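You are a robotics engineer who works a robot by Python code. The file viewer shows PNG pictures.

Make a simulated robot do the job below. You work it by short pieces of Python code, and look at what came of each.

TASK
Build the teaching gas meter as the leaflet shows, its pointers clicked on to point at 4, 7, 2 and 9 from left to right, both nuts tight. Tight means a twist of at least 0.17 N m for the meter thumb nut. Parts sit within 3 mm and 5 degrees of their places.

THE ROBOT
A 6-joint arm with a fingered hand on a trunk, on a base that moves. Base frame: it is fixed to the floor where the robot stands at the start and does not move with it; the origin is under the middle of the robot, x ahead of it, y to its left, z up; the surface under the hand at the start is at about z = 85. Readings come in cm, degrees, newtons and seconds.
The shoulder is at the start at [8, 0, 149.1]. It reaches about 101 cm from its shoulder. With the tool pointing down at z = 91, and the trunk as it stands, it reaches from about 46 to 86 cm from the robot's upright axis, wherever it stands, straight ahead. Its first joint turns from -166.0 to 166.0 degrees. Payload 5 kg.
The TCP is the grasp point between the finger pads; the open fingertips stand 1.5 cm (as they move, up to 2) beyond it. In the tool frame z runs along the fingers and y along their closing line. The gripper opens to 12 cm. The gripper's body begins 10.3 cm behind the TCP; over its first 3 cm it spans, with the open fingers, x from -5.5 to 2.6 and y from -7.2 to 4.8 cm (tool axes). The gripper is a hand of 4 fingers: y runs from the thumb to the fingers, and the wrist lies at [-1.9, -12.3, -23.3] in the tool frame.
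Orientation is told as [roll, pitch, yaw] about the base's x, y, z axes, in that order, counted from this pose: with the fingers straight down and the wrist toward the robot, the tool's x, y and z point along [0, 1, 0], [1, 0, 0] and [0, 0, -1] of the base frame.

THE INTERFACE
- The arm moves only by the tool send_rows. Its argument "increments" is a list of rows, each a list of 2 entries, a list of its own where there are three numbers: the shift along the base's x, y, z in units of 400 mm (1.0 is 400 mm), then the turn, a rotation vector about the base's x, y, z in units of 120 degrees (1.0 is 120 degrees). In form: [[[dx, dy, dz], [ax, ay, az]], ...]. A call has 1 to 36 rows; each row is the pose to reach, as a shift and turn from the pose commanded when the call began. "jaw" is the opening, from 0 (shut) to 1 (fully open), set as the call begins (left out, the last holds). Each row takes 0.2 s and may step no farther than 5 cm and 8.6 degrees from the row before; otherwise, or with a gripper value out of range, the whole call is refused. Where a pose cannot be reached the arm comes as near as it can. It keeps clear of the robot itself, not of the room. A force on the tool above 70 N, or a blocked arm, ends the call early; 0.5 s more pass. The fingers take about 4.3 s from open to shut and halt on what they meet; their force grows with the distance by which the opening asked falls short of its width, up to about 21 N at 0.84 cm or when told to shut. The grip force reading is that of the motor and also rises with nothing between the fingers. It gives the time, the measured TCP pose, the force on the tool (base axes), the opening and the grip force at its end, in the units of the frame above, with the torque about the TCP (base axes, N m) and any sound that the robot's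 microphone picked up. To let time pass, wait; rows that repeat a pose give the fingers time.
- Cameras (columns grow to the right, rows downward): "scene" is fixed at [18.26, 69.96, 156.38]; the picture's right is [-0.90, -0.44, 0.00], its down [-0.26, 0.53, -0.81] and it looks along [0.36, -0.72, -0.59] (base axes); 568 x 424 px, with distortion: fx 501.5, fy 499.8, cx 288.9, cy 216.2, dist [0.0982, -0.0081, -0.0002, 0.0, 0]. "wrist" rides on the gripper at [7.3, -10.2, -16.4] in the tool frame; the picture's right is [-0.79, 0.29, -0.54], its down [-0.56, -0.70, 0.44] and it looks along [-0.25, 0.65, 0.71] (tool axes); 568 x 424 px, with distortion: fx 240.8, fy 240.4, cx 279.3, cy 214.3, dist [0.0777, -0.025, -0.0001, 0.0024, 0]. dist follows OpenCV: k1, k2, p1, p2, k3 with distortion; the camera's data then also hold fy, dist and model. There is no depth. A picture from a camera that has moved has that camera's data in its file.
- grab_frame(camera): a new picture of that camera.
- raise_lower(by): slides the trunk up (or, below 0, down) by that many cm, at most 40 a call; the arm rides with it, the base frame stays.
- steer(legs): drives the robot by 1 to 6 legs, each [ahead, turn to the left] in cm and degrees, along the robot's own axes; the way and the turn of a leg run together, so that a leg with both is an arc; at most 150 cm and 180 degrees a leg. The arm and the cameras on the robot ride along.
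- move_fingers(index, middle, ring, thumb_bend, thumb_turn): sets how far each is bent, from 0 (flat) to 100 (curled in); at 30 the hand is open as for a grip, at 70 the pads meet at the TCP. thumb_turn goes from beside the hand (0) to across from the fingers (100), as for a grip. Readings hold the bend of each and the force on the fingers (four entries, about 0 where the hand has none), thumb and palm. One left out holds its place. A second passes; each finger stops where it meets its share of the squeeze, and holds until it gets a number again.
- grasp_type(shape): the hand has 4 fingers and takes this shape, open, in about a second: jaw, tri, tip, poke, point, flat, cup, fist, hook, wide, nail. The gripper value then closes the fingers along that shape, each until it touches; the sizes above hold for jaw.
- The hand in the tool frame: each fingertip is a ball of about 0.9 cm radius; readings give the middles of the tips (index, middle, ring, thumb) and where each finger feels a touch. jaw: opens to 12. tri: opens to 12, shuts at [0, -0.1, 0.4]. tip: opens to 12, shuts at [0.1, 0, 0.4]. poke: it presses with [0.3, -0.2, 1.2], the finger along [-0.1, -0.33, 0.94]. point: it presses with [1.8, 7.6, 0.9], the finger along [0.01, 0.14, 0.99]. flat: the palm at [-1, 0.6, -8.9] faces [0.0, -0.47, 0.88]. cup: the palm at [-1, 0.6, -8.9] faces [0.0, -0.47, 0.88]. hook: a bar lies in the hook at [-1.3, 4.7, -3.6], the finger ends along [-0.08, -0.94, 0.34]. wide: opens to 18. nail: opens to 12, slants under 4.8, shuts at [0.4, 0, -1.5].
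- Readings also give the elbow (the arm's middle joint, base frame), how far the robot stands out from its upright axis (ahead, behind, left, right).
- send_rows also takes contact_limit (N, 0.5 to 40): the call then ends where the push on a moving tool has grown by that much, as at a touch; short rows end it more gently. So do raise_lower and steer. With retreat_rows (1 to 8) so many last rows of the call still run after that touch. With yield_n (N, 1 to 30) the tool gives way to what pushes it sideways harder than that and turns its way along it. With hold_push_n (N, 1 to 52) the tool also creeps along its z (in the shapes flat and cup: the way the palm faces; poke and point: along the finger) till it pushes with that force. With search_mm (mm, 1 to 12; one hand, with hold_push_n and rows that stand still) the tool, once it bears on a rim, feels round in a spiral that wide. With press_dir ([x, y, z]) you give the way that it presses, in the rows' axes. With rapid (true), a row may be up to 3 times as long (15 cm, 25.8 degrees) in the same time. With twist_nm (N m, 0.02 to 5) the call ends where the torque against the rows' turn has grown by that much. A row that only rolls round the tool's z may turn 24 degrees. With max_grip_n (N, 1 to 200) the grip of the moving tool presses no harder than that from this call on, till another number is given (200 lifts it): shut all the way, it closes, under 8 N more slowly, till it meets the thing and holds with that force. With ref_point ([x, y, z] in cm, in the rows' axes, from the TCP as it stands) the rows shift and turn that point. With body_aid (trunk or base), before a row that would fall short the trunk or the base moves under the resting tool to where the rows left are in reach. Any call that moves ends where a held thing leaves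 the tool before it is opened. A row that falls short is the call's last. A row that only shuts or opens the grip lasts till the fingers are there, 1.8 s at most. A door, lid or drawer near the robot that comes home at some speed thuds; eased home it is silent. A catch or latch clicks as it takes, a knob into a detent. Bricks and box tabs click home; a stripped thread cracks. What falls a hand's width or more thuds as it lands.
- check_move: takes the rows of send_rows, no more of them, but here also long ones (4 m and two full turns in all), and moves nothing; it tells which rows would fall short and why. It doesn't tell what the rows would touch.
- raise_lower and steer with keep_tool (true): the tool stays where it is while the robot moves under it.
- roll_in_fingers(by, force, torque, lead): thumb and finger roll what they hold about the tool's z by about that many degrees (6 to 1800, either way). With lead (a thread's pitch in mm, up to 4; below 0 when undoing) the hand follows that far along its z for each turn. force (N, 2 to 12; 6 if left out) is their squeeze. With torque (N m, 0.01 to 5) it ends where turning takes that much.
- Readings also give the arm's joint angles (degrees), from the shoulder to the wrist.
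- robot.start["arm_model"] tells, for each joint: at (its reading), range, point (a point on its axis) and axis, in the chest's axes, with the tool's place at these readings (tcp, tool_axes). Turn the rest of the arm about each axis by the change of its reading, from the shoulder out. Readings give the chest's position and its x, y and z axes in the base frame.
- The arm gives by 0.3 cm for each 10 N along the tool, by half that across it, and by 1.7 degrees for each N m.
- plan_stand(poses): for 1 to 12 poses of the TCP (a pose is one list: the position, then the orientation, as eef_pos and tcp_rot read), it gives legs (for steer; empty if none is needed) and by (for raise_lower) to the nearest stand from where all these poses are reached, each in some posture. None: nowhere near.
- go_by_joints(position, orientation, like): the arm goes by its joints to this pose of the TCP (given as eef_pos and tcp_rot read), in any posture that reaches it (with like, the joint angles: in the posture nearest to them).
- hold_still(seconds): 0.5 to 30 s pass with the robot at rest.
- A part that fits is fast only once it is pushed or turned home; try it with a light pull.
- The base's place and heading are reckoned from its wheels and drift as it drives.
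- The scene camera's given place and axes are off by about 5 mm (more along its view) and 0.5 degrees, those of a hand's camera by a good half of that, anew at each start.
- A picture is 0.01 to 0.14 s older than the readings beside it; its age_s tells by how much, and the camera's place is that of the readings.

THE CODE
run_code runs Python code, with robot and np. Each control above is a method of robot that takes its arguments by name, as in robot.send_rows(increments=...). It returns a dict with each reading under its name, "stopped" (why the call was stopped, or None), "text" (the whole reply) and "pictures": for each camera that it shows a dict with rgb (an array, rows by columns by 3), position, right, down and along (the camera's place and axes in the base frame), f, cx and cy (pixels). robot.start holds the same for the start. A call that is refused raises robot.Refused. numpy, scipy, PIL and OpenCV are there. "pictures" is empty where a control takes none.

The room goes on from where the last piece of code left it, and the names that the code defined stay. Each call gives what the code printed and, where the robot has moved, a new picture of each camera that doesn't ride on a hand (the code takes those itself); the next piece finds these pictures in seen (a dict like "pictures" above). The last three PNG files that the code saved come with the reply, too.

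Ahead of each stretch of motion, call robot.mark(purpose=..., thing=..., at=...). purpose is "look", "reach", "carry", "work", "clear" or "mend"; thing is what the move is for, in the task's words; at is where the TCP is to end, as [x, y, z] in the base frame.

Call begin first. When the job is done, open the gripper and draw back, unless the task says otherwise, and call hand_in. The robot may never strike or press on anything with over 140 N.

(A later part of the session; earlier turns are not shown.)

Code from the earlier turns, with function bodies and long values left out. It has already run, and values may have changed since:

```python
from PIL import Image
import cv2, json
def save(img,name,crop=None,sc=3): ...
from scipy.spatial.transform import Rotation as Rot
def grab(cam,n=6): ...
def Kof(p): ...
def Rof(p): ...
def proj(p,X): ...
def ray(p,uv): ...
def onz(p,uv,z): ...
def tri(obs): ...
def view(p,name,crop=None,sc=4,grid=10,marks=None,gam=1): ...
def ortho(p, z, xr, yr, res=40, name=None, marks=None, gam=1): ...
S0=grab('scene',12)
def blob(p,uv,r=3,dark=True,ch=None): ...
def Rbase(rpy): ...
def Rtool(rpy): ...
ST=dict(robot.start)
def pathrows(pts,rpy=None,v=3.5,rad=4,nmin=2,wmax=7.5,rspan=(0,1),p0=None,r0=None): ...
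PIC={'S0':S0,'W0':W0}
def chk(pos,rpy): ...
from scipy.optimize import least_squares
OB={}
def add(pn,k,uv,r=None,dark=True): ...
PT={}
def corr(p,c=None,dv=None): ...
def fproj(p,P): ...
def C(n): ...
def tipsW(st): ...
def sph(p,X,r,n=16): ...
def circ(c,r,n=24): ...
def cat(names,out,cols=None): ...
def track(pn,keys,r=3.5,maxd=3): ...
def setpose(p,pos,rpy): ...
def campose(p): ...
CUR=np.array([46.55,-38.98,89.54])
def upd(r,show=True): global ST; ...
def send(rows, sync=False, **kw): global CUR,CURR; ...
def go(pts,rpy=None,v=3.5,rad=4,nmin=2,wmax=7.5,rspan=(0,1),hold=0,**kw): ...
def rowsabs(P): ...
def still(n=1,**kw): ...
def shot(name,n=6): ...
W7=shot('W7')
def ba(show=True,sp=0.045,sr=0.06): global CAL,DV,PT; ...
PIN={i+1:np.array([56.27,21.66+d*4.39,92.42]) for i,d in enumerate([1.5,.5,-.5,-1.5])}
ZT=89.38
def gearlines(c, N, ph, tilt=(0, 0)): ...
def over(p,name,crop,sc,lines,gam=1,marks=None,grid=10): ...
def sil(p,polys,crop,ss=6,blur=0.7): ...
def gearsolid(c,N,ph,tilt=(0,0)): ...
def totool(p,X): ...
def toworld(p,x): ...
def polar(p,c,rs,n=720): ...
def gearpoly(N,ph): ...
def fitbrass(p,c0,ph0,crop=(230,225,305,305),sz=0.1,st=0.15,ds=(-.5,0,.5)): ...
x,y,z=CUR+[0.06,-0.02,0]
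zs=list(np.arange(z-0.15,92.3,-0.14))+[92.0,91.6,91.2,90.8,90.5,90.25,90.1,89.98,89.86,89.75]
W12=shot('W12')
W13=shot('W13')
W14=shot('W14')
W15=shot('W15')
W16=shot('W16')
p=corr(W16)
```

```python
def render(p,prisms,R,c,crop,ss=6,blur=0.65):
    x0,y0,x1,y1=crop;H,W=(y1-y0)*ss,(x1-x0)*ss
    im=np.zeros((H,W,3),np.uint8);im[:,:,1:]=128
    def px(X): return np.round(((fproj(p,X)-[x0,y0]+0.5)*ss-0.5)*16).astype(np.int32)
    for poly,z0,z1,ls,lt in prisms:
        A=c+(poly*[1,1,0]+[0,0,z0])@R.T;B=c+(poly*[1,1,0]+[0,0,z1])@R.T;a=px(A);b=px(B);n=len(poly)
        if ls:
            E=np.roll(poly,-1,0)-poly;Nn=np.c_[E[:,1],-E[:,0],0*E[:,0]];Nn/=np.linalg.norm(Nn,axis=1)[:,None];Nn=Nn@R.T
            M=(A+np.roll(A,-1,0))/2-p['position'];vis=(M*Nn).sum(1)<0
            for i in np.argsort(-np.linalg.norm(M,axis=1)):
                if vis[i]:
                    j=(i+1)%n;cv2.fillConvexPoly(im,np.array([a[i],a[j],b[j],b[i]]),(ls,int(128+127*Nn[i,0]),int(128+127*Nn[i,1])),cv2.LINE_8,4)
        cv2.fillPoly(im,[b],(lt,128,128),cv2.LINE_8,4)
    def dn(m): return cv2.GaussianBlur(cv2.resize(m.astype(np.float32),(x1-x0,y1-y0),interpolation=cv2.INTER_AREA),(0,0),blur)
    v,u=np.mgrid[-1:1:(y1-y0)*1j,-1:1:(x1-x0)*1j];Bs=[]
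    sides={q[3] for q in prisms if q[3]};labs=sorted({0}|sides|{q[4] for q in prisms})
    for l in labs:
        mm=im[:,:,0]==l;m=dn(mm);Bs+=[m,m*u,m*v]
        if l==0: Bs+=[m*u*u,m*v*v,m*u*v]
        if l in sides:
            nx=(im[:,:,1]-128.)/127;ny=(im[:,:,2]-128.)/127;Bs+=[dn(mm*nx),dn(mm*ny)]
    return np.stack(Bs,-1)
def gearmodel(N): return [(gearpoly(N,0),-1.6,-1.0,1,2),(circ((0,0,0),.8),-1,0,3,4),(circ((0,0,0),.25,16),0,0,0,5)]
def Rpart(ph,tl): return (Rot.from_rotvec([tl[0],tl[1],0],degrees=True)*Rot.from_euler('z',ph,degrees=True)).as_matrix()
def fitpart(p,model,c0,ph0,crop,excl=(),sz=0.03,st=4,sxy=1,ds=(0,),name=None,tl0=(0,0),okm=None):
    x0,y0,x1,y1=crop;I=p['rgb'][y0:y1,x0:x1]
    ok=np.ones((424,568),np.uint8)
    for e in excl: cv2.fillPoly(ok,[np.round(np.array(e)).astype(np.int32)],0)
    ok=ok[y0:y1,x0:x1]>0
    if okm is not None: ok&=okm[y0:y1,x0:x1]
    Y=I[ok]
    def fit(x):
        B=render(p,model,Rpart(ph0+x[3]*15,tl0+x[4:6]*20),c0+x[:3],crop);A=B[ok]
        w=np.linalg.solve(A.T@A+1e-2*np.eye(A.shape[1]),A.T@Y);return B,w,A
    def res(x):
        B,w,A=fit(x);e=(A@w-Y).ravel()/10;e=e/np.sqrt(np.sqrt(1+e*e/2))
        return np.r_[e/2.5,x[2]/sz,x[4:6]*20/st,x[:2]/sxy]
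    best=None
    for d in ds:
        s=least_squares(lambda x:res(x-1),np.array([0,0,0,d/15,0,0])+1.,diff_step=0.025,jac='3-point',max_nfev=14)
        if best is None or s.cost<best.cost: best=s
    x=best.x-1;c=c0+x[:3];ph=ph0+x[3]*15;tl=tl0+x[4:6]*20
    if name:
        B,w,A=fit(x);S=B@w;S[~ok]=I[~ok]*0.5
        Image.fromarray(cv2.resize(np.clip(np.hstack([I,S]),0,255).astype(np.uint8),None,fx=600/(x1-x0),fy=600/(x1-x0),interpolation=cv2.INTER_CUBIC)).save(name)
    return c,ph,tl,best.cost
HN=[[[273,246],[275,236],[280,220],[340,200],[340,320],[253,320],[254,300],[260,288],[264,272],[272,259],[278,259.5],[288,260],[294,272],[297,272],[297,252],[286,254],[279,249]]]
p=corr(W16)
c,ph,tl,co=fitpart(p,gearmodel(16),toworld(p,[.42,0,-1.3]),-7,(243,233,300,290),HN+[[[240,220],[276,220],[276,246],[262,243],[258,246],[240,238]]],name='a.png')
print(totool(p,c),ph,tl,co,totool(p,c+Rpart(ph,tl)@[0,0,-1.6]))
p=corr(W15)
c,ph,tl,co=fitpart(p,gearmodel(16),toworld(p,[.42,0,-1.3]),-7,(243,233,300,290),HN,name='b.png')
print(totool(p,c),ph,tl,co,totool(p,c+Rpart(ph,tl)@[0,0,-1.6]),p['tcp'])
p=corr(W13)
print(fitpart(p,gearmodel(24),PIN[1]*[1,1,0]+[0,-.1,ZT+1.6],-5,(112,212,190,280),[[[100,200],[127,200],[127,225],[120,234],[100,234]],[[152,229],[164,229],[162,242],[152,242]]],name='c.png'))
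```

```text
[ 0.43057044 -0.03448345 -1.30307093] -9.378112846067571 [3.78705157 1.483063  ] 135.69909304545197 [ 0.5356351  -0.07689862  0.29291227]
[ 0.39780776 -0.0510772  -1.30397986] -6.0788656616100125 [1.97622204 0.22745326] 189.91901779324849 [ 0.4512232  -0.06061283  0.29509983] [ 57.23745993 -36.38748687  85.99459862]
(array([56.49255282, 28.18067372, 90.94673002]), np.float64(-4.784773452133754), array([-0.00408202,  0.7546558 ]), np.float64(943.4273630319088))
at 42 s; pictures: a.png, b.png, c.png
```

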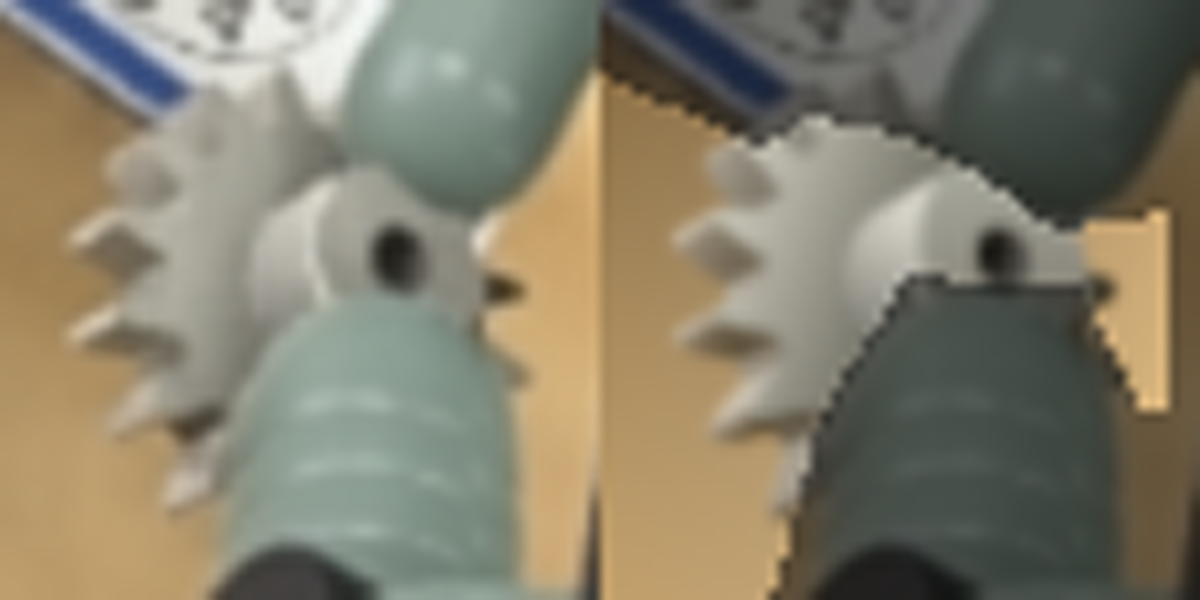

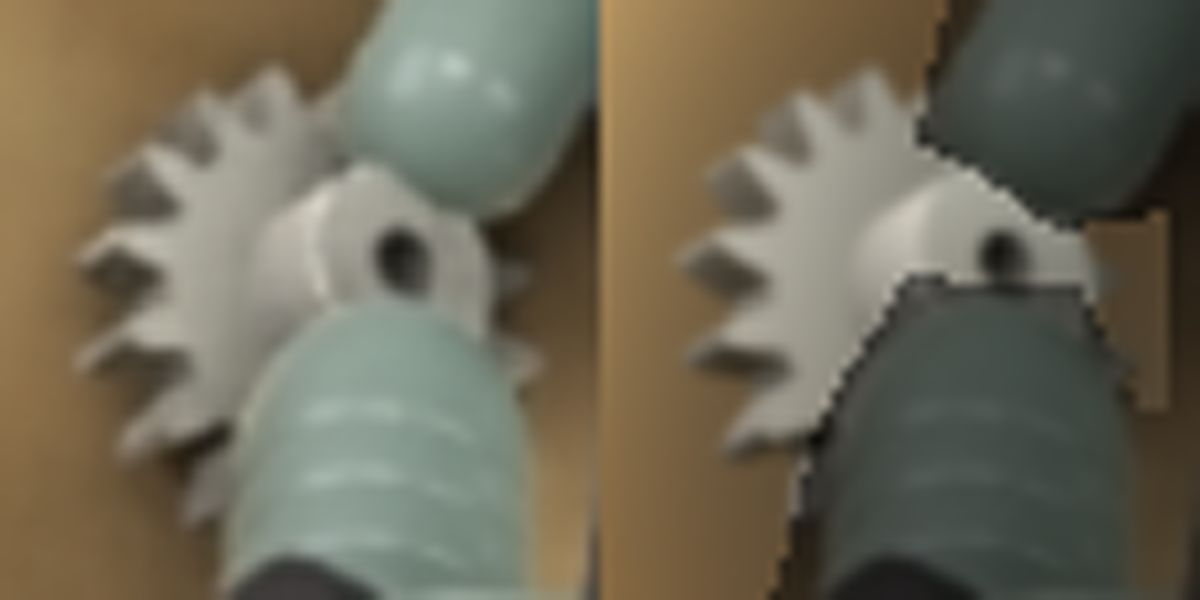

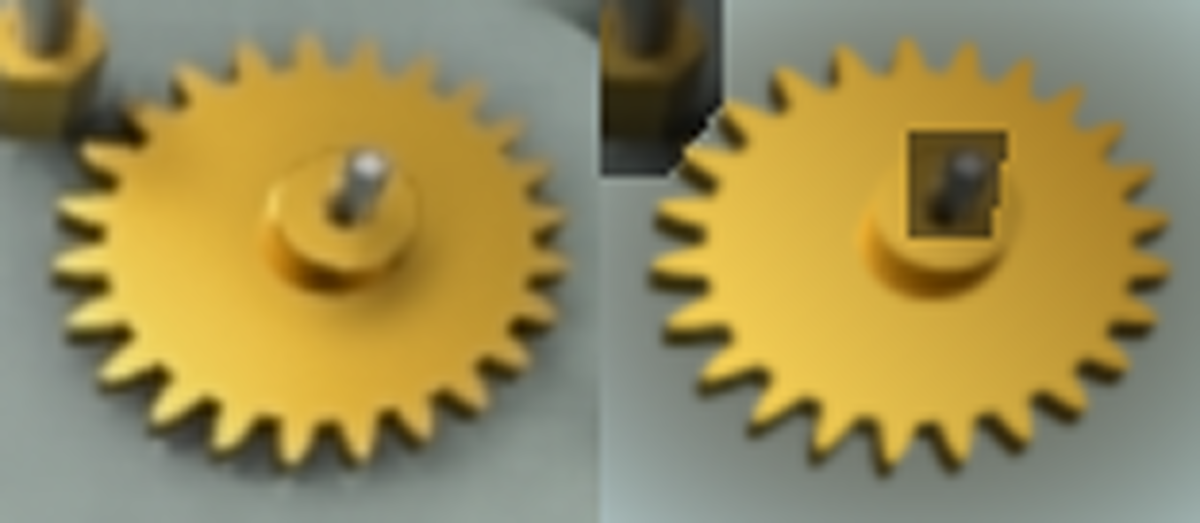

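```python
def shift(A,B,box):
    x0,y0,x1,y1=box;a=A['rgb'].mean(2).astype(np.float32);b=B['rgb'].mean(2).astype(np.float32)
    M=np.float32([[1,0,x0],[0,1,y0]])
    cc,M=cv2.findTransformECC(a[y0:y1,x0:x1].copy(),b,M,cv2.MOTION_TRANSLATION,(3,50,1e-5),None,1)
    return M[:,2]-[x0,y0],cc
def metershift():
    S=grab('scene',8)
    for n,box,z in [('nutL',(144,326,166,354),87.5),('nutR',(192,274,214,299),87.5),('text',(223,308,256,347),89.4),('corner',(192,378,216,404),88),('cornerR',(266,278,284,302),88)]:
        try:
            d,cc=shift(S0,S,box);c=np.array([box[0]+box[2],box[1]+box[3]])/2;q=onz(corr(S0),[c,c+d],z);print(n,d.round(2),round(cc,3),(q[1]-q[0]).round(2)[:2])
        except Exception as e: print(n,'fail')
    return S
S1=metershift()
for k,uv in dict(sL=(120.2,196),p1=(159.6,232.6),p2=(202.4,257.6),p3=(241,280.3),b2=(193.5,267.3),b3=(230,287.3),kL=(117.3,216.5)).items(): add('W13',k,uv);print(k,(onz(corr(W13),uv,PT[k][2])[0]-PT[k]).round(2))
print(W13['cam'],W13['st']['eef_pos'],W13['st']['tcp_rot'])
```

```text
nutL [-0.01 -0.01] 1.0 [ 0. -0.]
nutR [-0.01  0.01] 1.0 [0. 0.]
text [0.03 0.  ] 0.999 [-0. -0.]
corner [-0. -0.] 1.0 [0. 0.]
cornerR [-0.01  0.  ] 1.0 [0. 0.]
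sL [ 0.13 -0.04  0.  ]
p1 [ 0.17 -0.04  0.  ]
p2 [ 0.1  -0.03  0.  ]
p3 [ 0.06 -0.03  0.  ]
b2 [ 0.17 -0.05  0.  ]
b3 [ 0.16 -0.04  0.  ]
kL [ 0.13 -0.08  0.  ]
(array([56.51685281, 18.88814149, 98.13057994]), array([ 0.18962974, -0.13929924,  0.13352339])) [56.49, 18.79, 98.06] [0.0, -0.2, 0.0]
at 42 s; pictures: none, as the robot has not moved
```

```python
def tcpfor(X,xt,rpy): return np.array(X)-Rtool(rpy)@np.array(xt)
rpy=(-2,-1,5);T=tcpfor(PIN[2]+[0,0,.45],[.51,-.07,.3],rpy);print(T)
go([[57,-30,97.5],[T[0],T[1],97.5],T],rpy,v=4.2,rad=5)
W17=shot('W17');p=corr(W17)
over(p,'a.png',(160,185,310,305),8,[gearlines(PIN[1]*[1,1,0]+[0,0,ZT+1.6],24,-4.8)[0]]+gearlines(toworld(p,[.43,-.03,-1.3]),16,-4.4,(1.5,.5)),marks=fproj(p,[PT[k] for k in('sL','kL','p1')]),grid=5)
view(p,'b.png',(320,290,420,370),8,marks=fproj(p,[PT[k] for k in('sR','kR','p4','b4')]),grid=5)
```

```text
[56.37771078 23.36329706 93.18878929]
t 46.8 pos [56.34, 23.38, 93.15] rot [-2.0, -1.1, 5.0] F [-0.9, -0.4, 0.1] T [-0.03, 0.01, 0.02] w 0.91 gf 8.2 ff [5.9, 0.1, 0.0, 0.0, 5.7, 0.1] tips [0.51, 1.22, -1.56] [0.35, -1.79, -1.71] stop None
    {'touch': [[0.45, 0.5, -1.39], None, None, [0.51, -1.08, -1.51]]}
at 47 s; pictures: scene, a.png, b.png
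```

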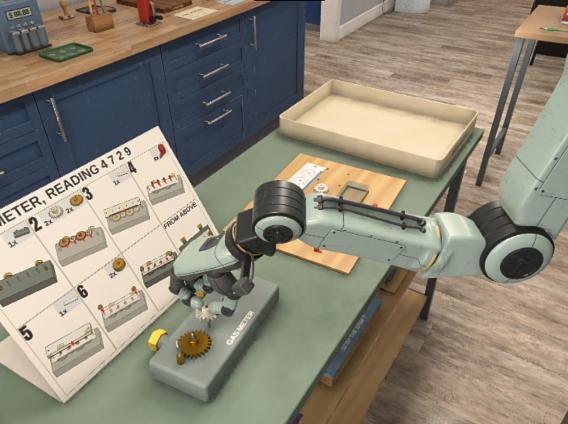

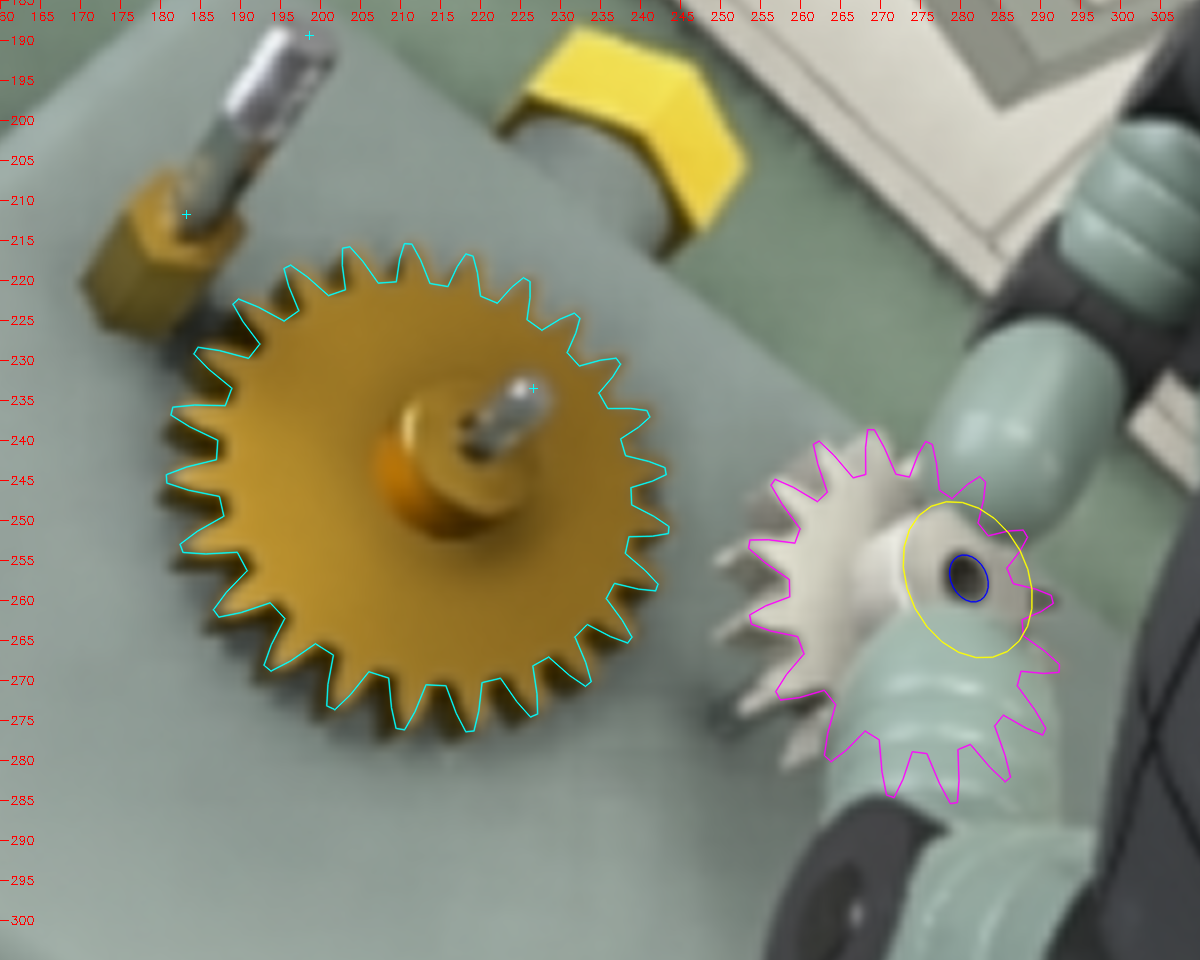

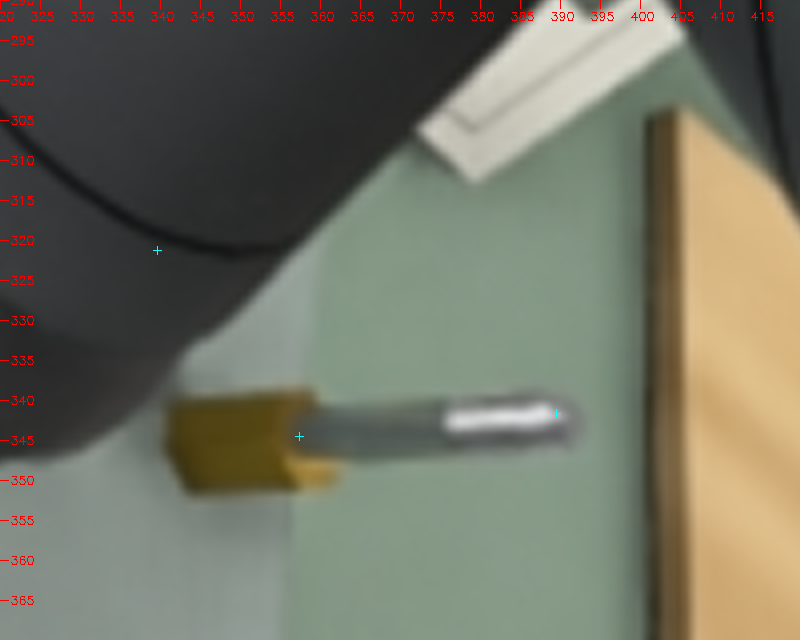

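```python
c,ph,tl,co=fitpart(p,gearmodel(16),toworld(p,[.43,-.03,-1.3]),-4.4,(245,233,300,290),HN,tl0=np.array([1.5,.5]))
bt=c+Rpart(ph,tl)@[0,0,-1.6];print(totool(p,c),ph,tl,bt)
for k,uv in dict(sL=(198,189.7),p1=(226,233.7),kL=(183,211.5),sR=(390.6,342.3),kR=(358.3,344.7)).items(): add('W17',k,uv)
d=PIN[2]-bt;print(d)
d=np.clip(d,-.1,.1)
x,y,z=CUR+[d[0],d[1]+0.02,0]
zs=list(np.arange(z-0.2,92.2,-0.15))+[91.9,91.5,91.1,90.75,90.5,90.35,90.2,90.05,89.9,89.78,89.66,89.56]
send(rowsabs([(x,y,z) for z in zs]),contact_limit=2.5)
W18=shot('W18');p=corr(W18)
view(p,'a.png',(190,185,320,305),8,gam=.8)
```

```text
[ 0.4177839  -0.02567791 -1.2982288 ] -4.562893307018486 [1.96210683 0.34988811] [56.23305707 23.90987484 92.88683224]
[ 0.03694293 -0.05487484 -0.46683224]
t 51.2 pos [56.4, 23.46, 89.69] rot [-2.0, -1.1, 4.9] F [0.6, -0.8, 2.0] T [0.0, 0.01, 0.02] w 0.93 gf 8.4 ff [7.1, 0.0, 0.0, 0.0, 6.5, 0.1] tips [0.51, 1.22, -1.56] [0.35, -1.79, -1.71] stop stopped in row 18: the force on the tool changed by as much as was asked; the commanded pose now lies on the row's line, as far along as the tool got
    {'touch': [[0.38, 0.51, -1.39], None, None, [0.45, -1.17, -1.61]], 'stopped in row 18': "the force on the tool changed by as much as was asked; the commanded pose now lies on the row's line, as far along as the tool got"}
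at 51 s; pictures: scene, a.png
```

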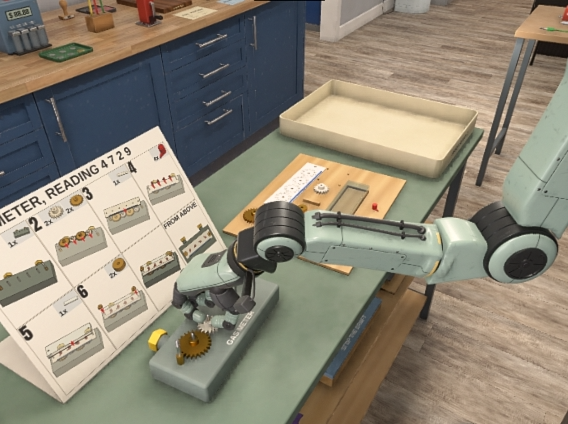

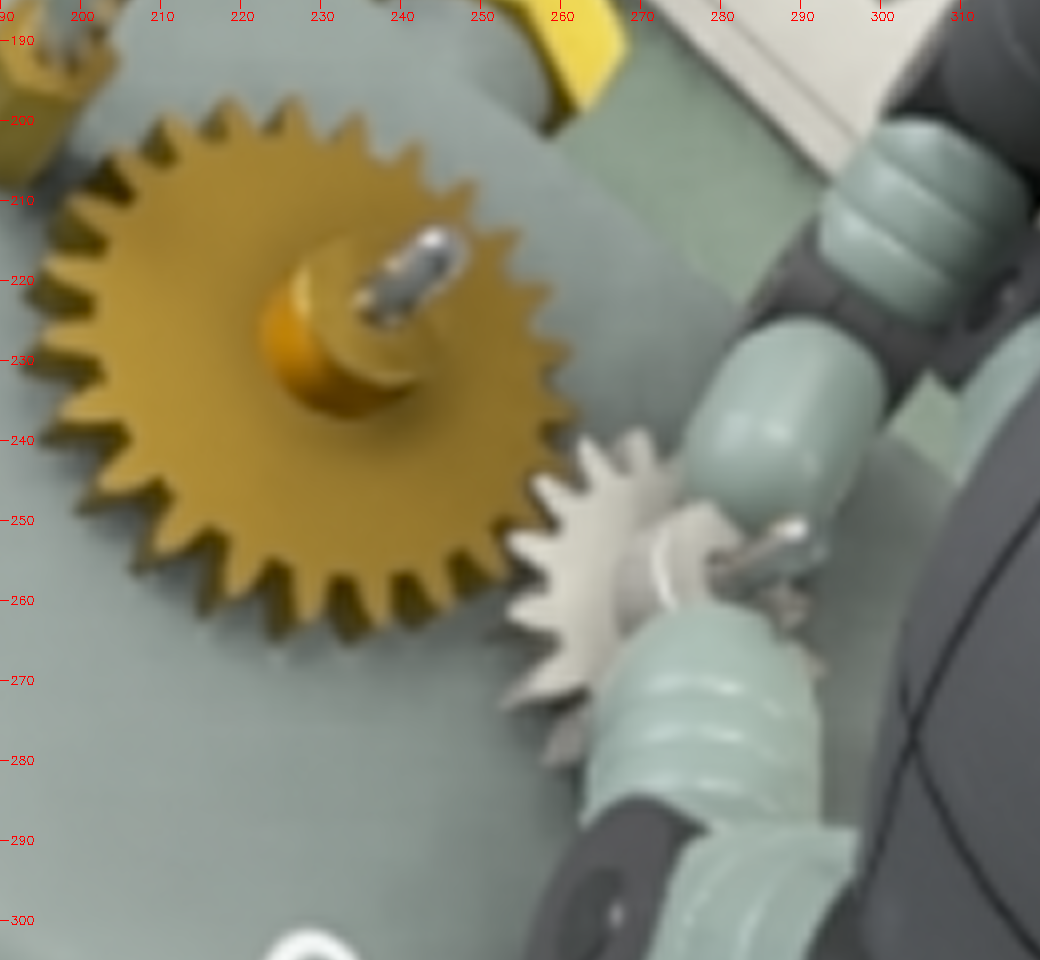

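```python
c,ph,tl,co=fitpart(p,gearmodel(24),PIN[1]*[1,1,0]+[0,0,ZT+1.6],-4.8,(190,194,265,268),[[[185,185],[207,185],[207,200],[195,213],[185,213]],[[232,212],[250,210],[250,228],[232,228]],[[250,245],[262,232],[280,232],[280,280],[250,280]]]);print('gear1',c,ph,tl)
robot.mark(purpose='clear',thing='first small white gear',at=[56.4,23.4,97])
still(1,jaw=0.23)
robot.mark(purpose='reach',thing='second big brass gear',at=[67.25,-11.95,86.1])
go([[CUR[0],CUR[1],98],[60,-2,97.5],[67.25,-11.95,95],[67.25,-11.95,89.3]],(0,0,0),v=4,rad=4,rspan=(.25,.9))
W19=shot('W19');p=corr(W19);print(CUR,p['tcp'])
m=track('W19',['g3']);print(onz(p,OB[('W19','g3')],87.37))
HO=[[[259,320],[259,285],[263,272],[272,266],[285,268],[292,280],[292,320]],[[276,230],[310,230],[310,247],[276,247]]]
print(fitpart(p,gearmodel(24),onz(p,OB[('W19','g3')],87.37)[0],0,(220,238,288,310),HO,ds=(-5,0,5),name='a.png'))
```

```text
gear1 [56.32611131 28.24557166 90.97330521] -4.851675194276349 [0.0969102  0.59721224]
t 52.7 pos [56.4, 23.46, 89.65] rot [-2.0, -1.1, 4.9] F [0.2, 0.6, 0.4] T [-0.01, 0.01, -0.01] w 3.08 gf 0.0 ff [0.0, 0.1, 0.1, 0.0, 0.3, 0.0] tips [0.31, 2.42, -1.52] [0.27, -2.41, -1.66] stop None
    {'mean force': [-0.13, 0.03, 1.02], 'touch': [None, None, None, [0.21, -2.17, -0.71]]}
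t 56.7 pos [67.19, -12.04, 89.26] rot [0.1, 0.0, 0.1] F [0.1, -0.5, 0.3] T [-0.02, 0.0, 0.0] w 2.91 gf 0.0 ff [0.1, 0.0, 0.0, 0.0, 0.0, 0.1] tips [0.4, 2.42, -1.47] [0.27, -2.41, -1.66] stop None
[ 67.235  -11.9725  89.29  ] [ 67.21990613 -12.09824437  89.31893428]

Traceback (most recent call last):
  File "code32", line 8, in <module>
    m=track('W19',['g3']);print(onz(p,OB[('W19','g3')],87.37))
                                      ~~^^^^^^^^^^^^^^
KeyError: ('W19', 'g3')
at 57 s; pictures: scene
```

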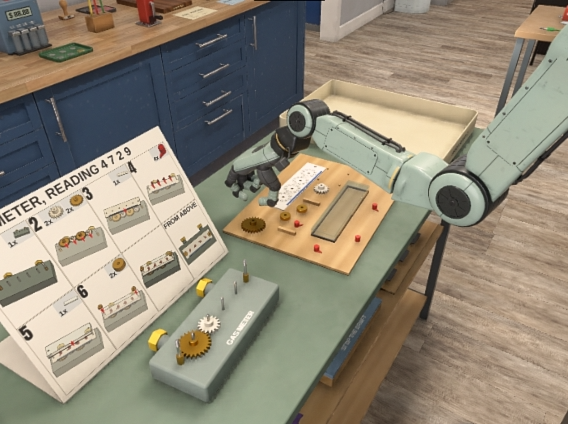

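```python
view(p,'a.png',None,2.2,grid=20,marks=fproj(p,[PT[k] for k in('g3','n1','n2','hL','c3')]))
S=grab('scene');view(S,'b.png',(205,140,415,280),6)
print(ST['text'])
view(W18,'c.png',(330,180,568,424),4,marks=fproj(corr(W18),[PT[k] for k in('g3','n1','n2','hL','c3')]))
```

```text
t: 56.7
eef_pos: [67.19, -12.04, 89.26]
tcp_rot: [0.1, 0.0, 0.1]
contact_force: [0.1, -0.5, 0.3]
ft_torque: [-0.02, 0.0, 0.0]
width: 2.91
grasp_force: 0.0
shape: nail
bend: [71.0, 93.0, 95.0, 48.0, 100.0]
finger forces: [0.1, 0.0, 0.0, 0.0, 0.0, 0.1]
fingertips: [[0.4, 2.42, -1.47], [-1.05, -0.51, -5.58], [-3.28, -0.78, -6.62], [0.27, -2.41, -1.66]]
joint angles: [16.7, 15.9, 0.0, 83.1, 11.3, -63.7, -18.5]
elbow: [22.13, -4.38, 111.29]
joints allow a turn about the tool's z of: [130.0, -80.0]
trunk travel left (down, up): [-77.1, 6.9]
robot x, y, heading: [0.05, 0.17, -0.2]
stands out: [74.8, 29.6, 33.8, 33.8]
chest position: [0.06, -0.02, 149.17]
chest axes: [[1.0, 0.0, -0.0002], [0.0, 1.0, 0.0001], [0.0002, -0.0001, 1.0]]
at 57 s; pictures: a.png, b.png, c.png
```

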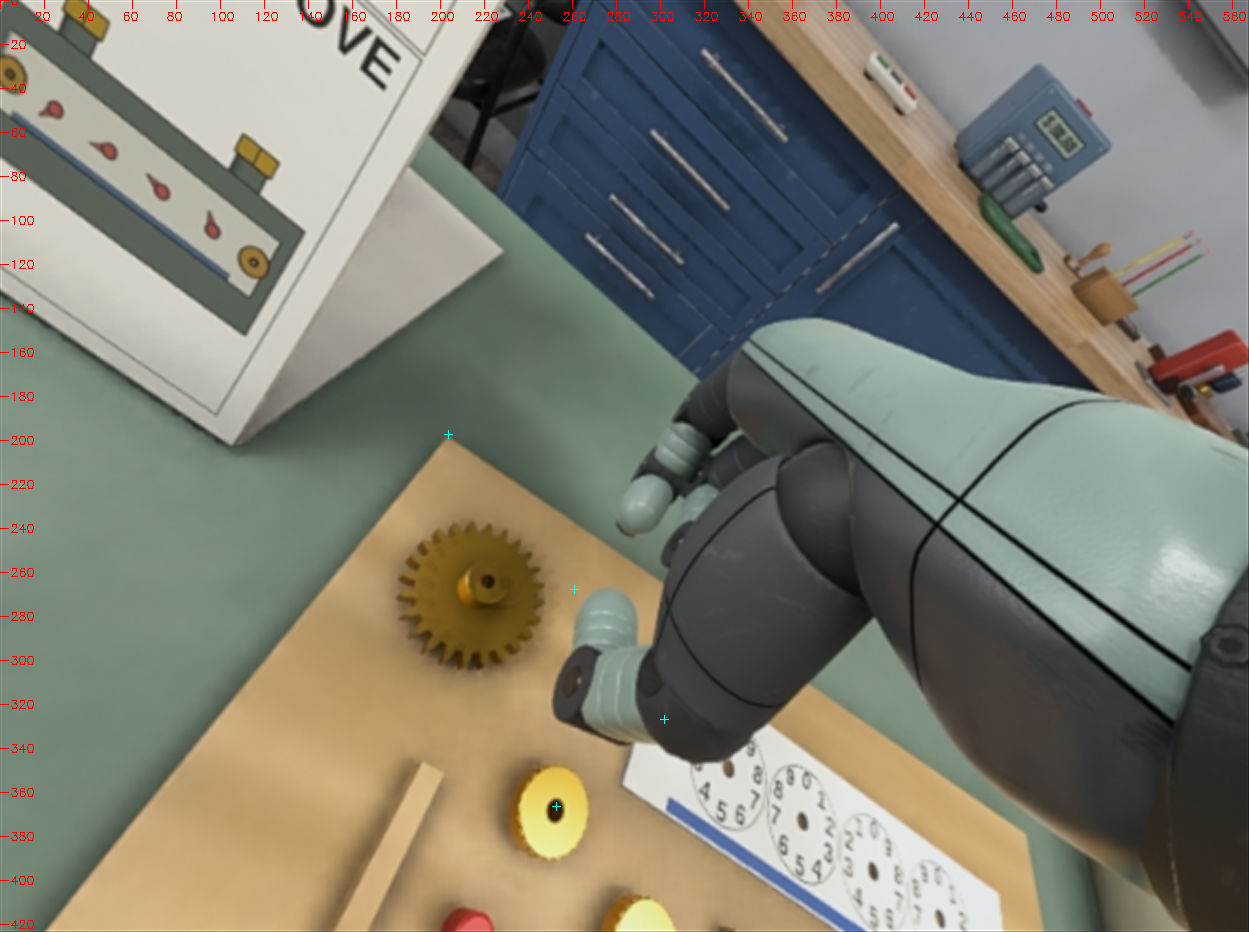

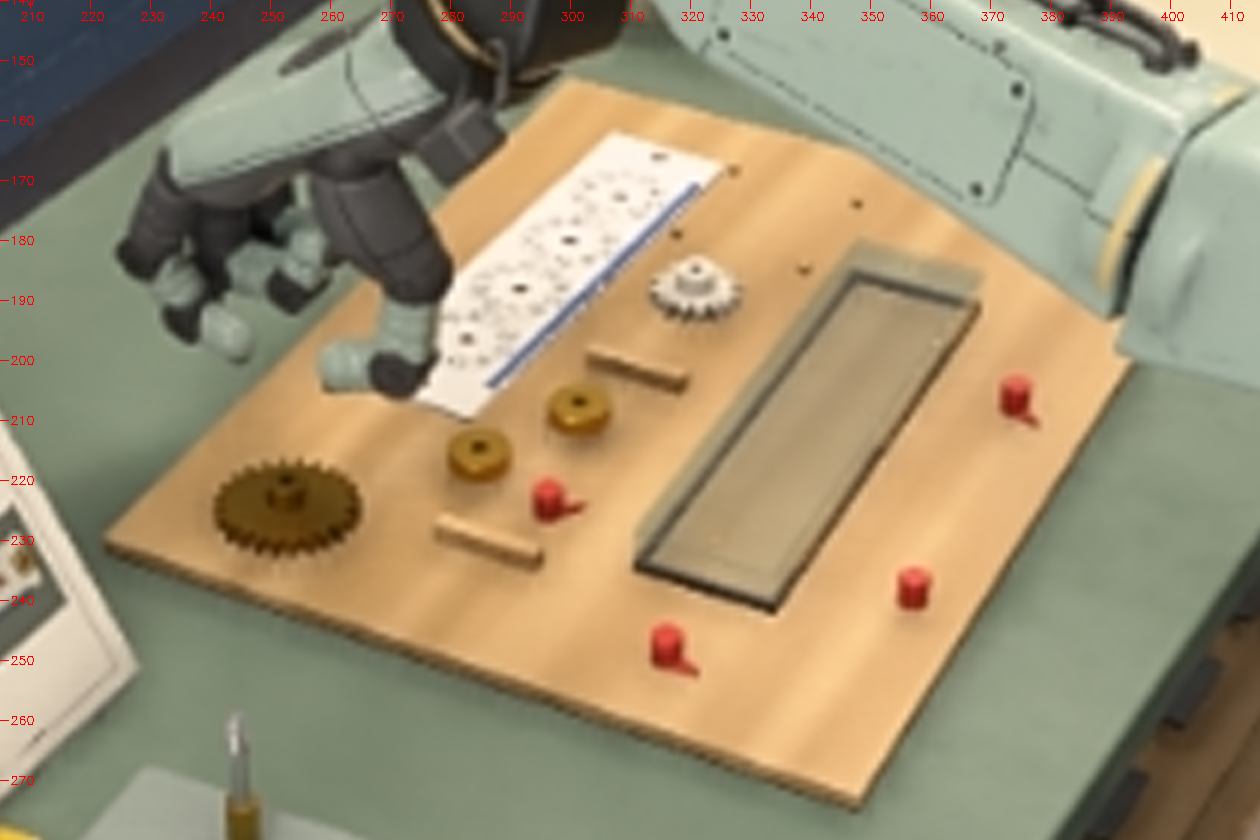

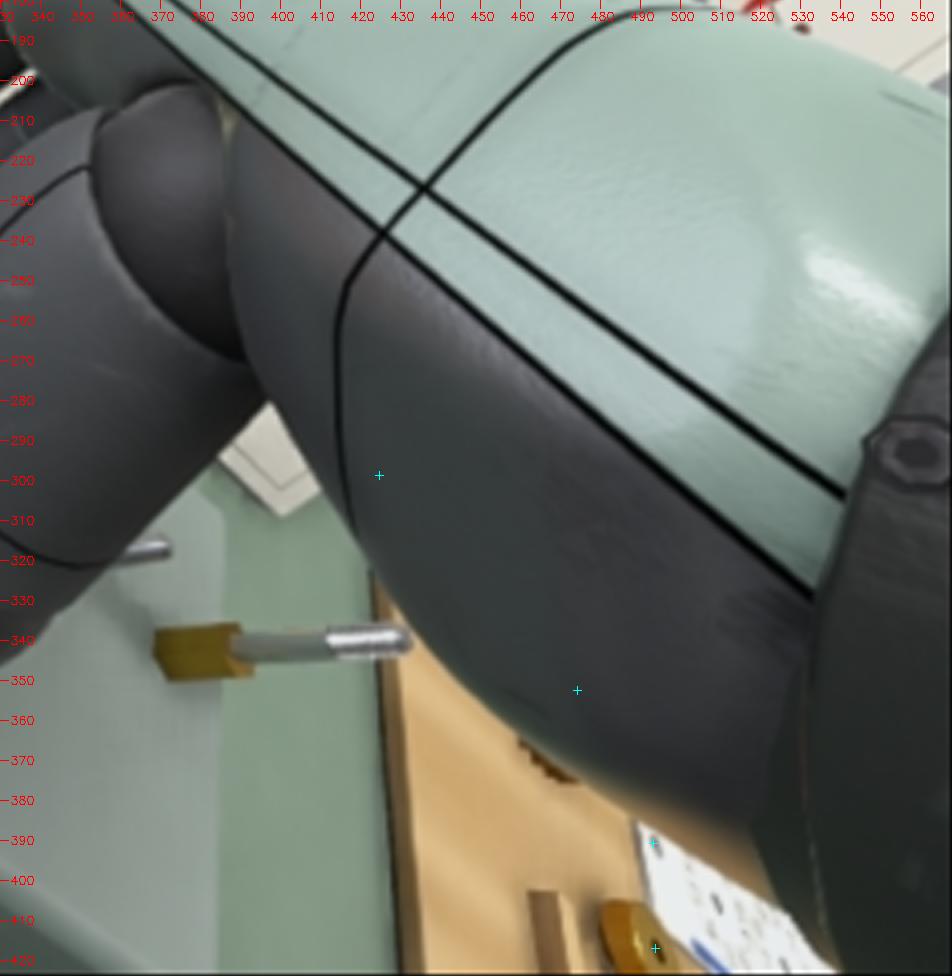

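```python
g=onz(p,blob(W19,(222,264.5),5),87.33)[0];print(g, tri([(p,blob(W19,(222,264.5),5)),(corr(S),blob(S,(252.7,220),1.6))]))
c,ph,tl,co=fitpart(p,gearmodel(24),g,0,(175,232,252,310),[],ds=(-5,0,5));print(c,ph,tl,co)
go([[g[0],g[1]-.36,89],[g[0],g[1]-.36,87.6]],(0,0,0),v=1.8,rad=1)
W20=shot('W20');p=corr(W20);print(CUR,p['tcp'])
over(p,'a.png',(215,205,335,315),8,gearlines(g,24,ph))
src=np.float32([[-12,75],[112,152.5],[139,106],[3,3]])
view(W19,'b.png',(0,0,160,170),6)
```

```text
[65.74768023 -8.34587212 87.33      ] (array([65.79356229, -8.32479765, 87.39547717]), [array([ 0.3, -0.9]), array([0.3, 0.1])])
[65.74242896 -8.35561761 87.27747029] 3.3775610056258722 [ 0.87379819 -0.70610053] 619.6546330744065
t 57.9 pos [65.81, -8.77, 87.61] rot [0.0, 0.0, 0.1] F [0.2, -0.3, -0.1] T [-0.03, 0.01, -0.03] w 2.91 gf 0.1 ff [0.0, 0.0, 0.0, 0.0, 0.1, 0.0] tips [0.4, 2.42, -1.47] [0.27, -2.41, -1.66] stop None
[65.76326017 -8.72190409 87.6025    ] [65.78811594 -8.73631721 87.54946353]
at 58 s; pictures: scene, a.png, b.png
```

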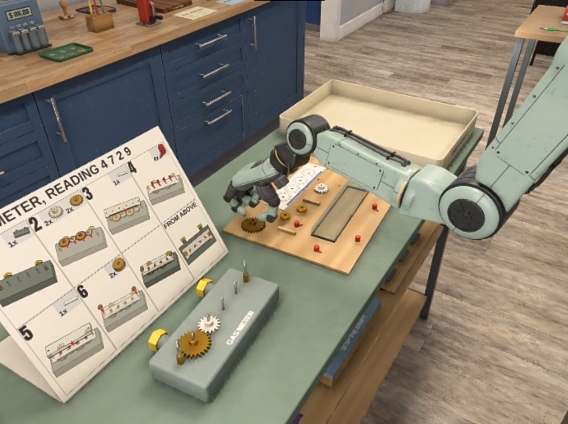

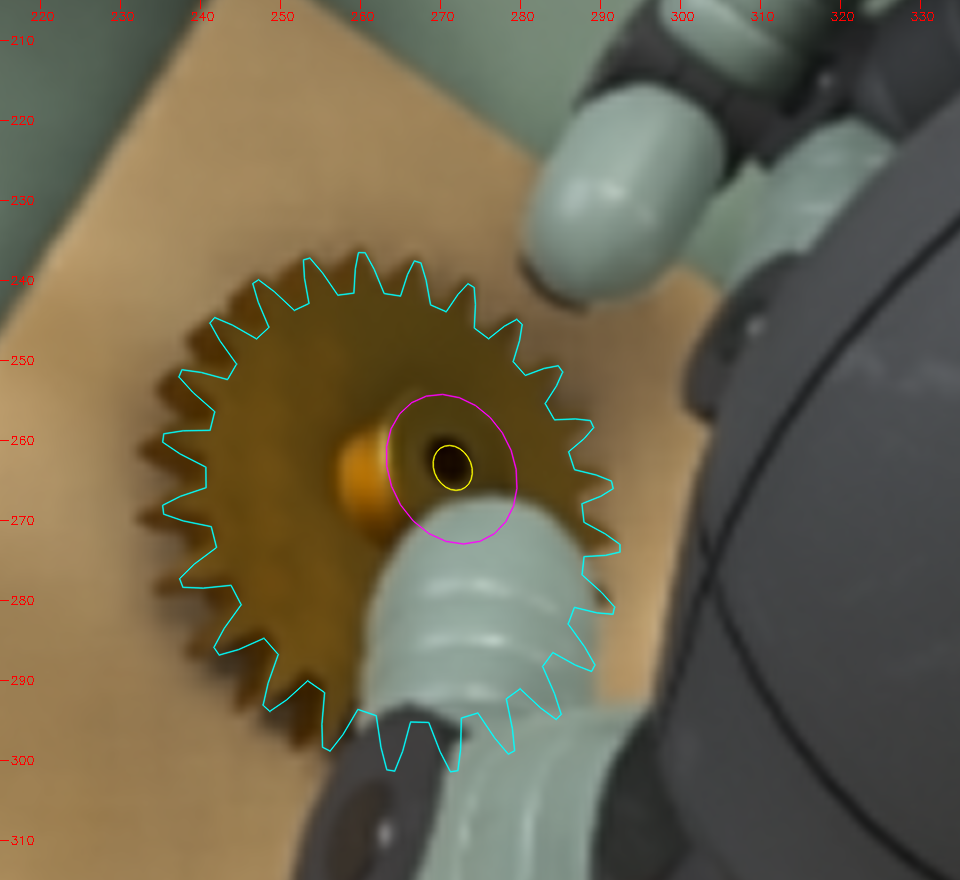

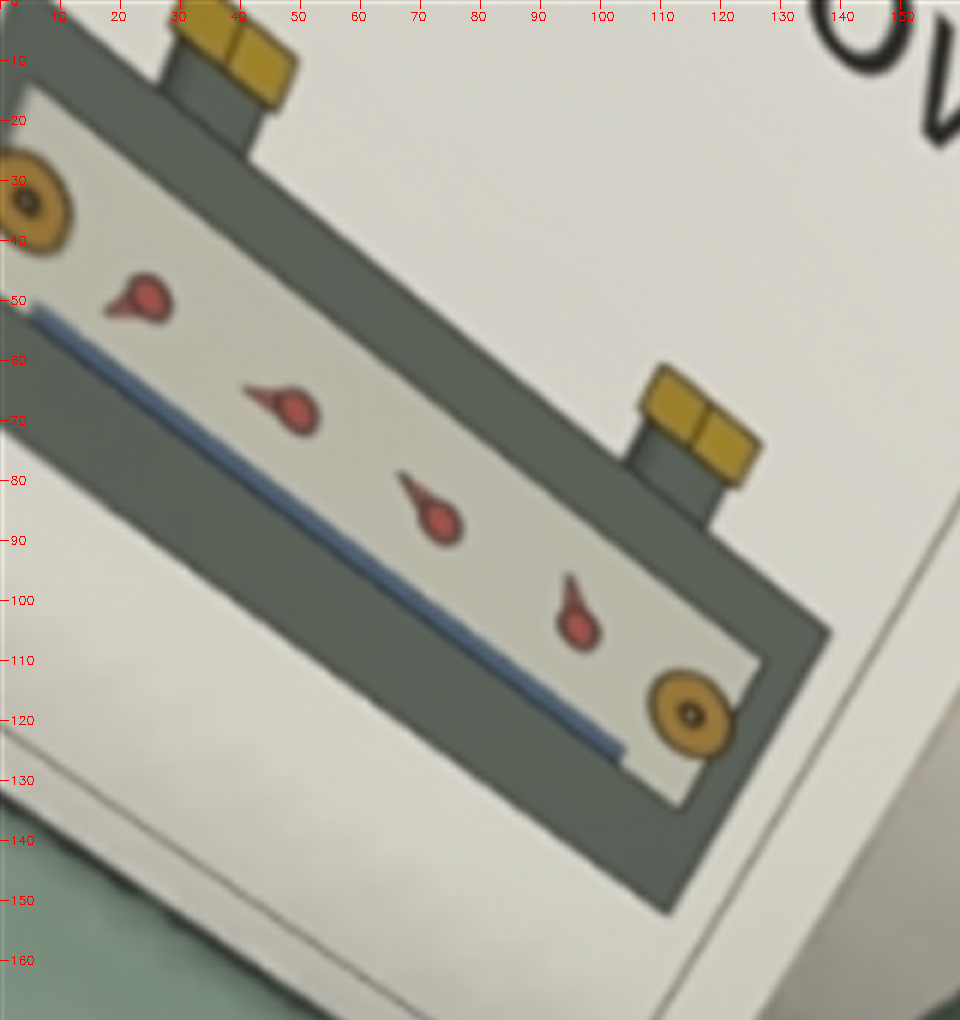

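```python
go([65.76,-8.69,86.08],(0,0,0),v=1.0)
still(2,jaw=0,max_grip_n=8,hold_push_n=3)
W21=shot('W21');zt=87.33-W21['tcp'][2];print(zt)
if ST['width']>0.55 and ST['touch'][0][2]<-1.1:
    robot.mark(purpose='carry',thing='second big brass gear',at=[56.4,19.1,89.8])
    send(rowsabs([CUR+[0,0,d] for d in(0.3,0.9,1.7,2.6,3.5,4.2,4.5)]))
    W22=shot('W22');p=corr(W22)
    c,ph,tl,co=fitpart(p,gearmodel(24),toworld(p,[.35,-.1,-zt+.04]),3.4,(234,226,300,300),HN,name='a.png',sz=0.02)
    print(totool(p,c),ph,tl,co,totool(p,c+Rpart(ph,tl)@[0,0,-1.6]))
```

```text
t 58.9 pos [65.79, -8.74, 86.22] rot [0.1, -0.1, 0.1] F [1.2, 0.7, 1.3] T [0.0, 0.02, -0.01] w 2.91 gf 0.0 ff [0.1, 0.0, 0.0, 0.1, 0.0, 0.1] tips [0.4, 2.42, -1.47] [0.27, -2.41, -1.66] stop None
t 61.0 pos [65.84, -8.63, 86.07] rot [0.1, -0.1, 0.0] F [-2.4, -1.2, 3.1] T [0.02, -0.03, -0.01] w 1.04 gf 7.9 ff [6.0, 0.0, 0.1, 0.1, 8.3, 0.1] tips [0.49, 1.11, -1.45] [0.28, -1.86, -1.69] stop None
    {'mean force': [-1.03, -0.64, 3.2], 'touch': [[0.52, 0.51, -1.42], None, None, [0.3, -1.0, -1.55]]}
1.2284728228551245
t 63.1 pos [65.79, -8.65, 90.54] rot [0.1, -0.1, 0.1] F [0.4, 0.6, -0.6] T [-0.02, 0.01, 0.02] w 0.02 gf 0.1 ff [0.0, 0.0, 0.0, 0.0, 0.0, 0.0] tips [0.65, 0.66, -1.61] [0.35, -1.18, -1.7] stop stopped in row 7: the held thing left the tool; the commanded pose is now the measured one
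    {'stopped in row 7': 'the held thing left the tool; the commanded pose is now the measured one'}
[ 0.48707684  0.24813785 -1.19928793] 1.6884910190387323 [-8.18356693 13.82528612] 917.0099461372346 [ 0.25792495 -0.13398262  0.33742068]
at 63 s; pictures: scene, a.png
```

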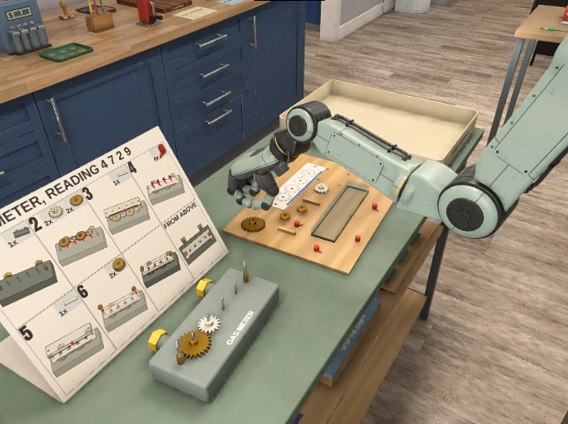

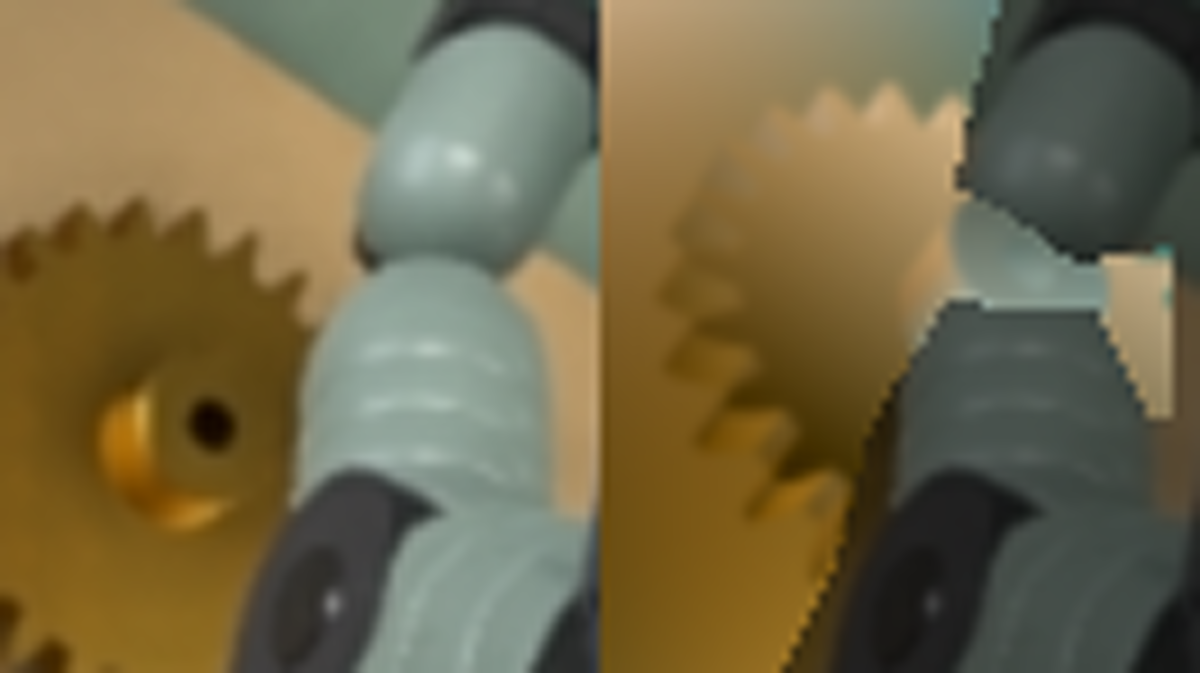

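```python
print(ST['text'][-400:])
p=corr(W21)
c,ph,tl,co=fitpart(p,gearmodel(24),toworld(p,[.35,-.1,-zt]),3.4,(234,226,300,300),HN,name='a.png',sz=0.02);print(c,totool(p,c),ph,tl,co)
p=corr(W7)
c,ph,tl,co=fitpart(p,gearmodel(24),toworld(p,[.35,-.17,-1.24]),-5,(234,226,300,300),HN,name='b.png',sz=0.02);print(c,totool(p,c),ph,tl,co)
p=corr(W22);g=onz(p,blob(W22,(257,272.5),5),87.33)[0]
c,ph,tl,co=fitpart(p,gearmodel(24),g,3.4,(218,242,275,310),[[[264,255],[300,240],[300,320],[254,320],[258,292],[264,282]]],name='c.png',sz=0.02);print(g,c,ph,tl,co)
for n in['W7','W8','W15','W16','W21']: print(n,PIC[n]['st']['bend'],PIC[n]['tcp'].round(2))
```

```text
20.42, -2.95, 110.52]
joints allow a turn about the tool's z of: [140.0, -100.0]
trunk travel left (down, up): [-77.1, 6.9]
robot x, y, heading: [0.05, 0.17, -0.2]
stands out: [72.0, 29.6, 33.8, 33.8]
chest position: [0.06, -0.04, 149.12]
chest axes: [[1.0, 0.0, -0.0001], [0.0, 1.0, 0.0], [0.0001, 0.0, 1.0]]
stopped in row 7: the held thing left the tool; the commanded pose is now the measured one
[65.80700098 -8.33437469 87.34859827] [ 0.37972886 -0.03759521 -1.24632593] 4.027178427993851 [1.68881241 0.63088481] 229.393175009948
[ 46.22058172 -38.73659921  87.37969447] [ 0.28098352 -0.25762963 -1.25559384] -5.497216395961415 [ 0.75359589 -0.90710336] 301.2380505740949
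[65.93816545 -8.37009987 87.33      ] [65.93941124 -8.36773389 87.3137566 ] 0.5268160950524394 [-0.47482095  0.73993661] 372.1938893950772
W7 [75.0, 100.0, 100.0, 48.0, 100.0] [ 46.48 -39.02  86.13]
W8 [75.0, 100.0, 100.0, 48.0, 100.0] [ 46.46 -38.99  90.89]
W15 [75.0, 98.0, 99.0, 48.0, 100.0] [ 57.24 -36.39  85.99]
W16 [74.0, 100.0, 100.0, 48.0, 100.0] [ 57.2  -36.45  90.38]
W21 [75.0, 100.0, 100.0, 48.0, 100.0] [65.85 -8.71 86.1 ]
at 63 s; pictures: a.png, b.png, c.png
```

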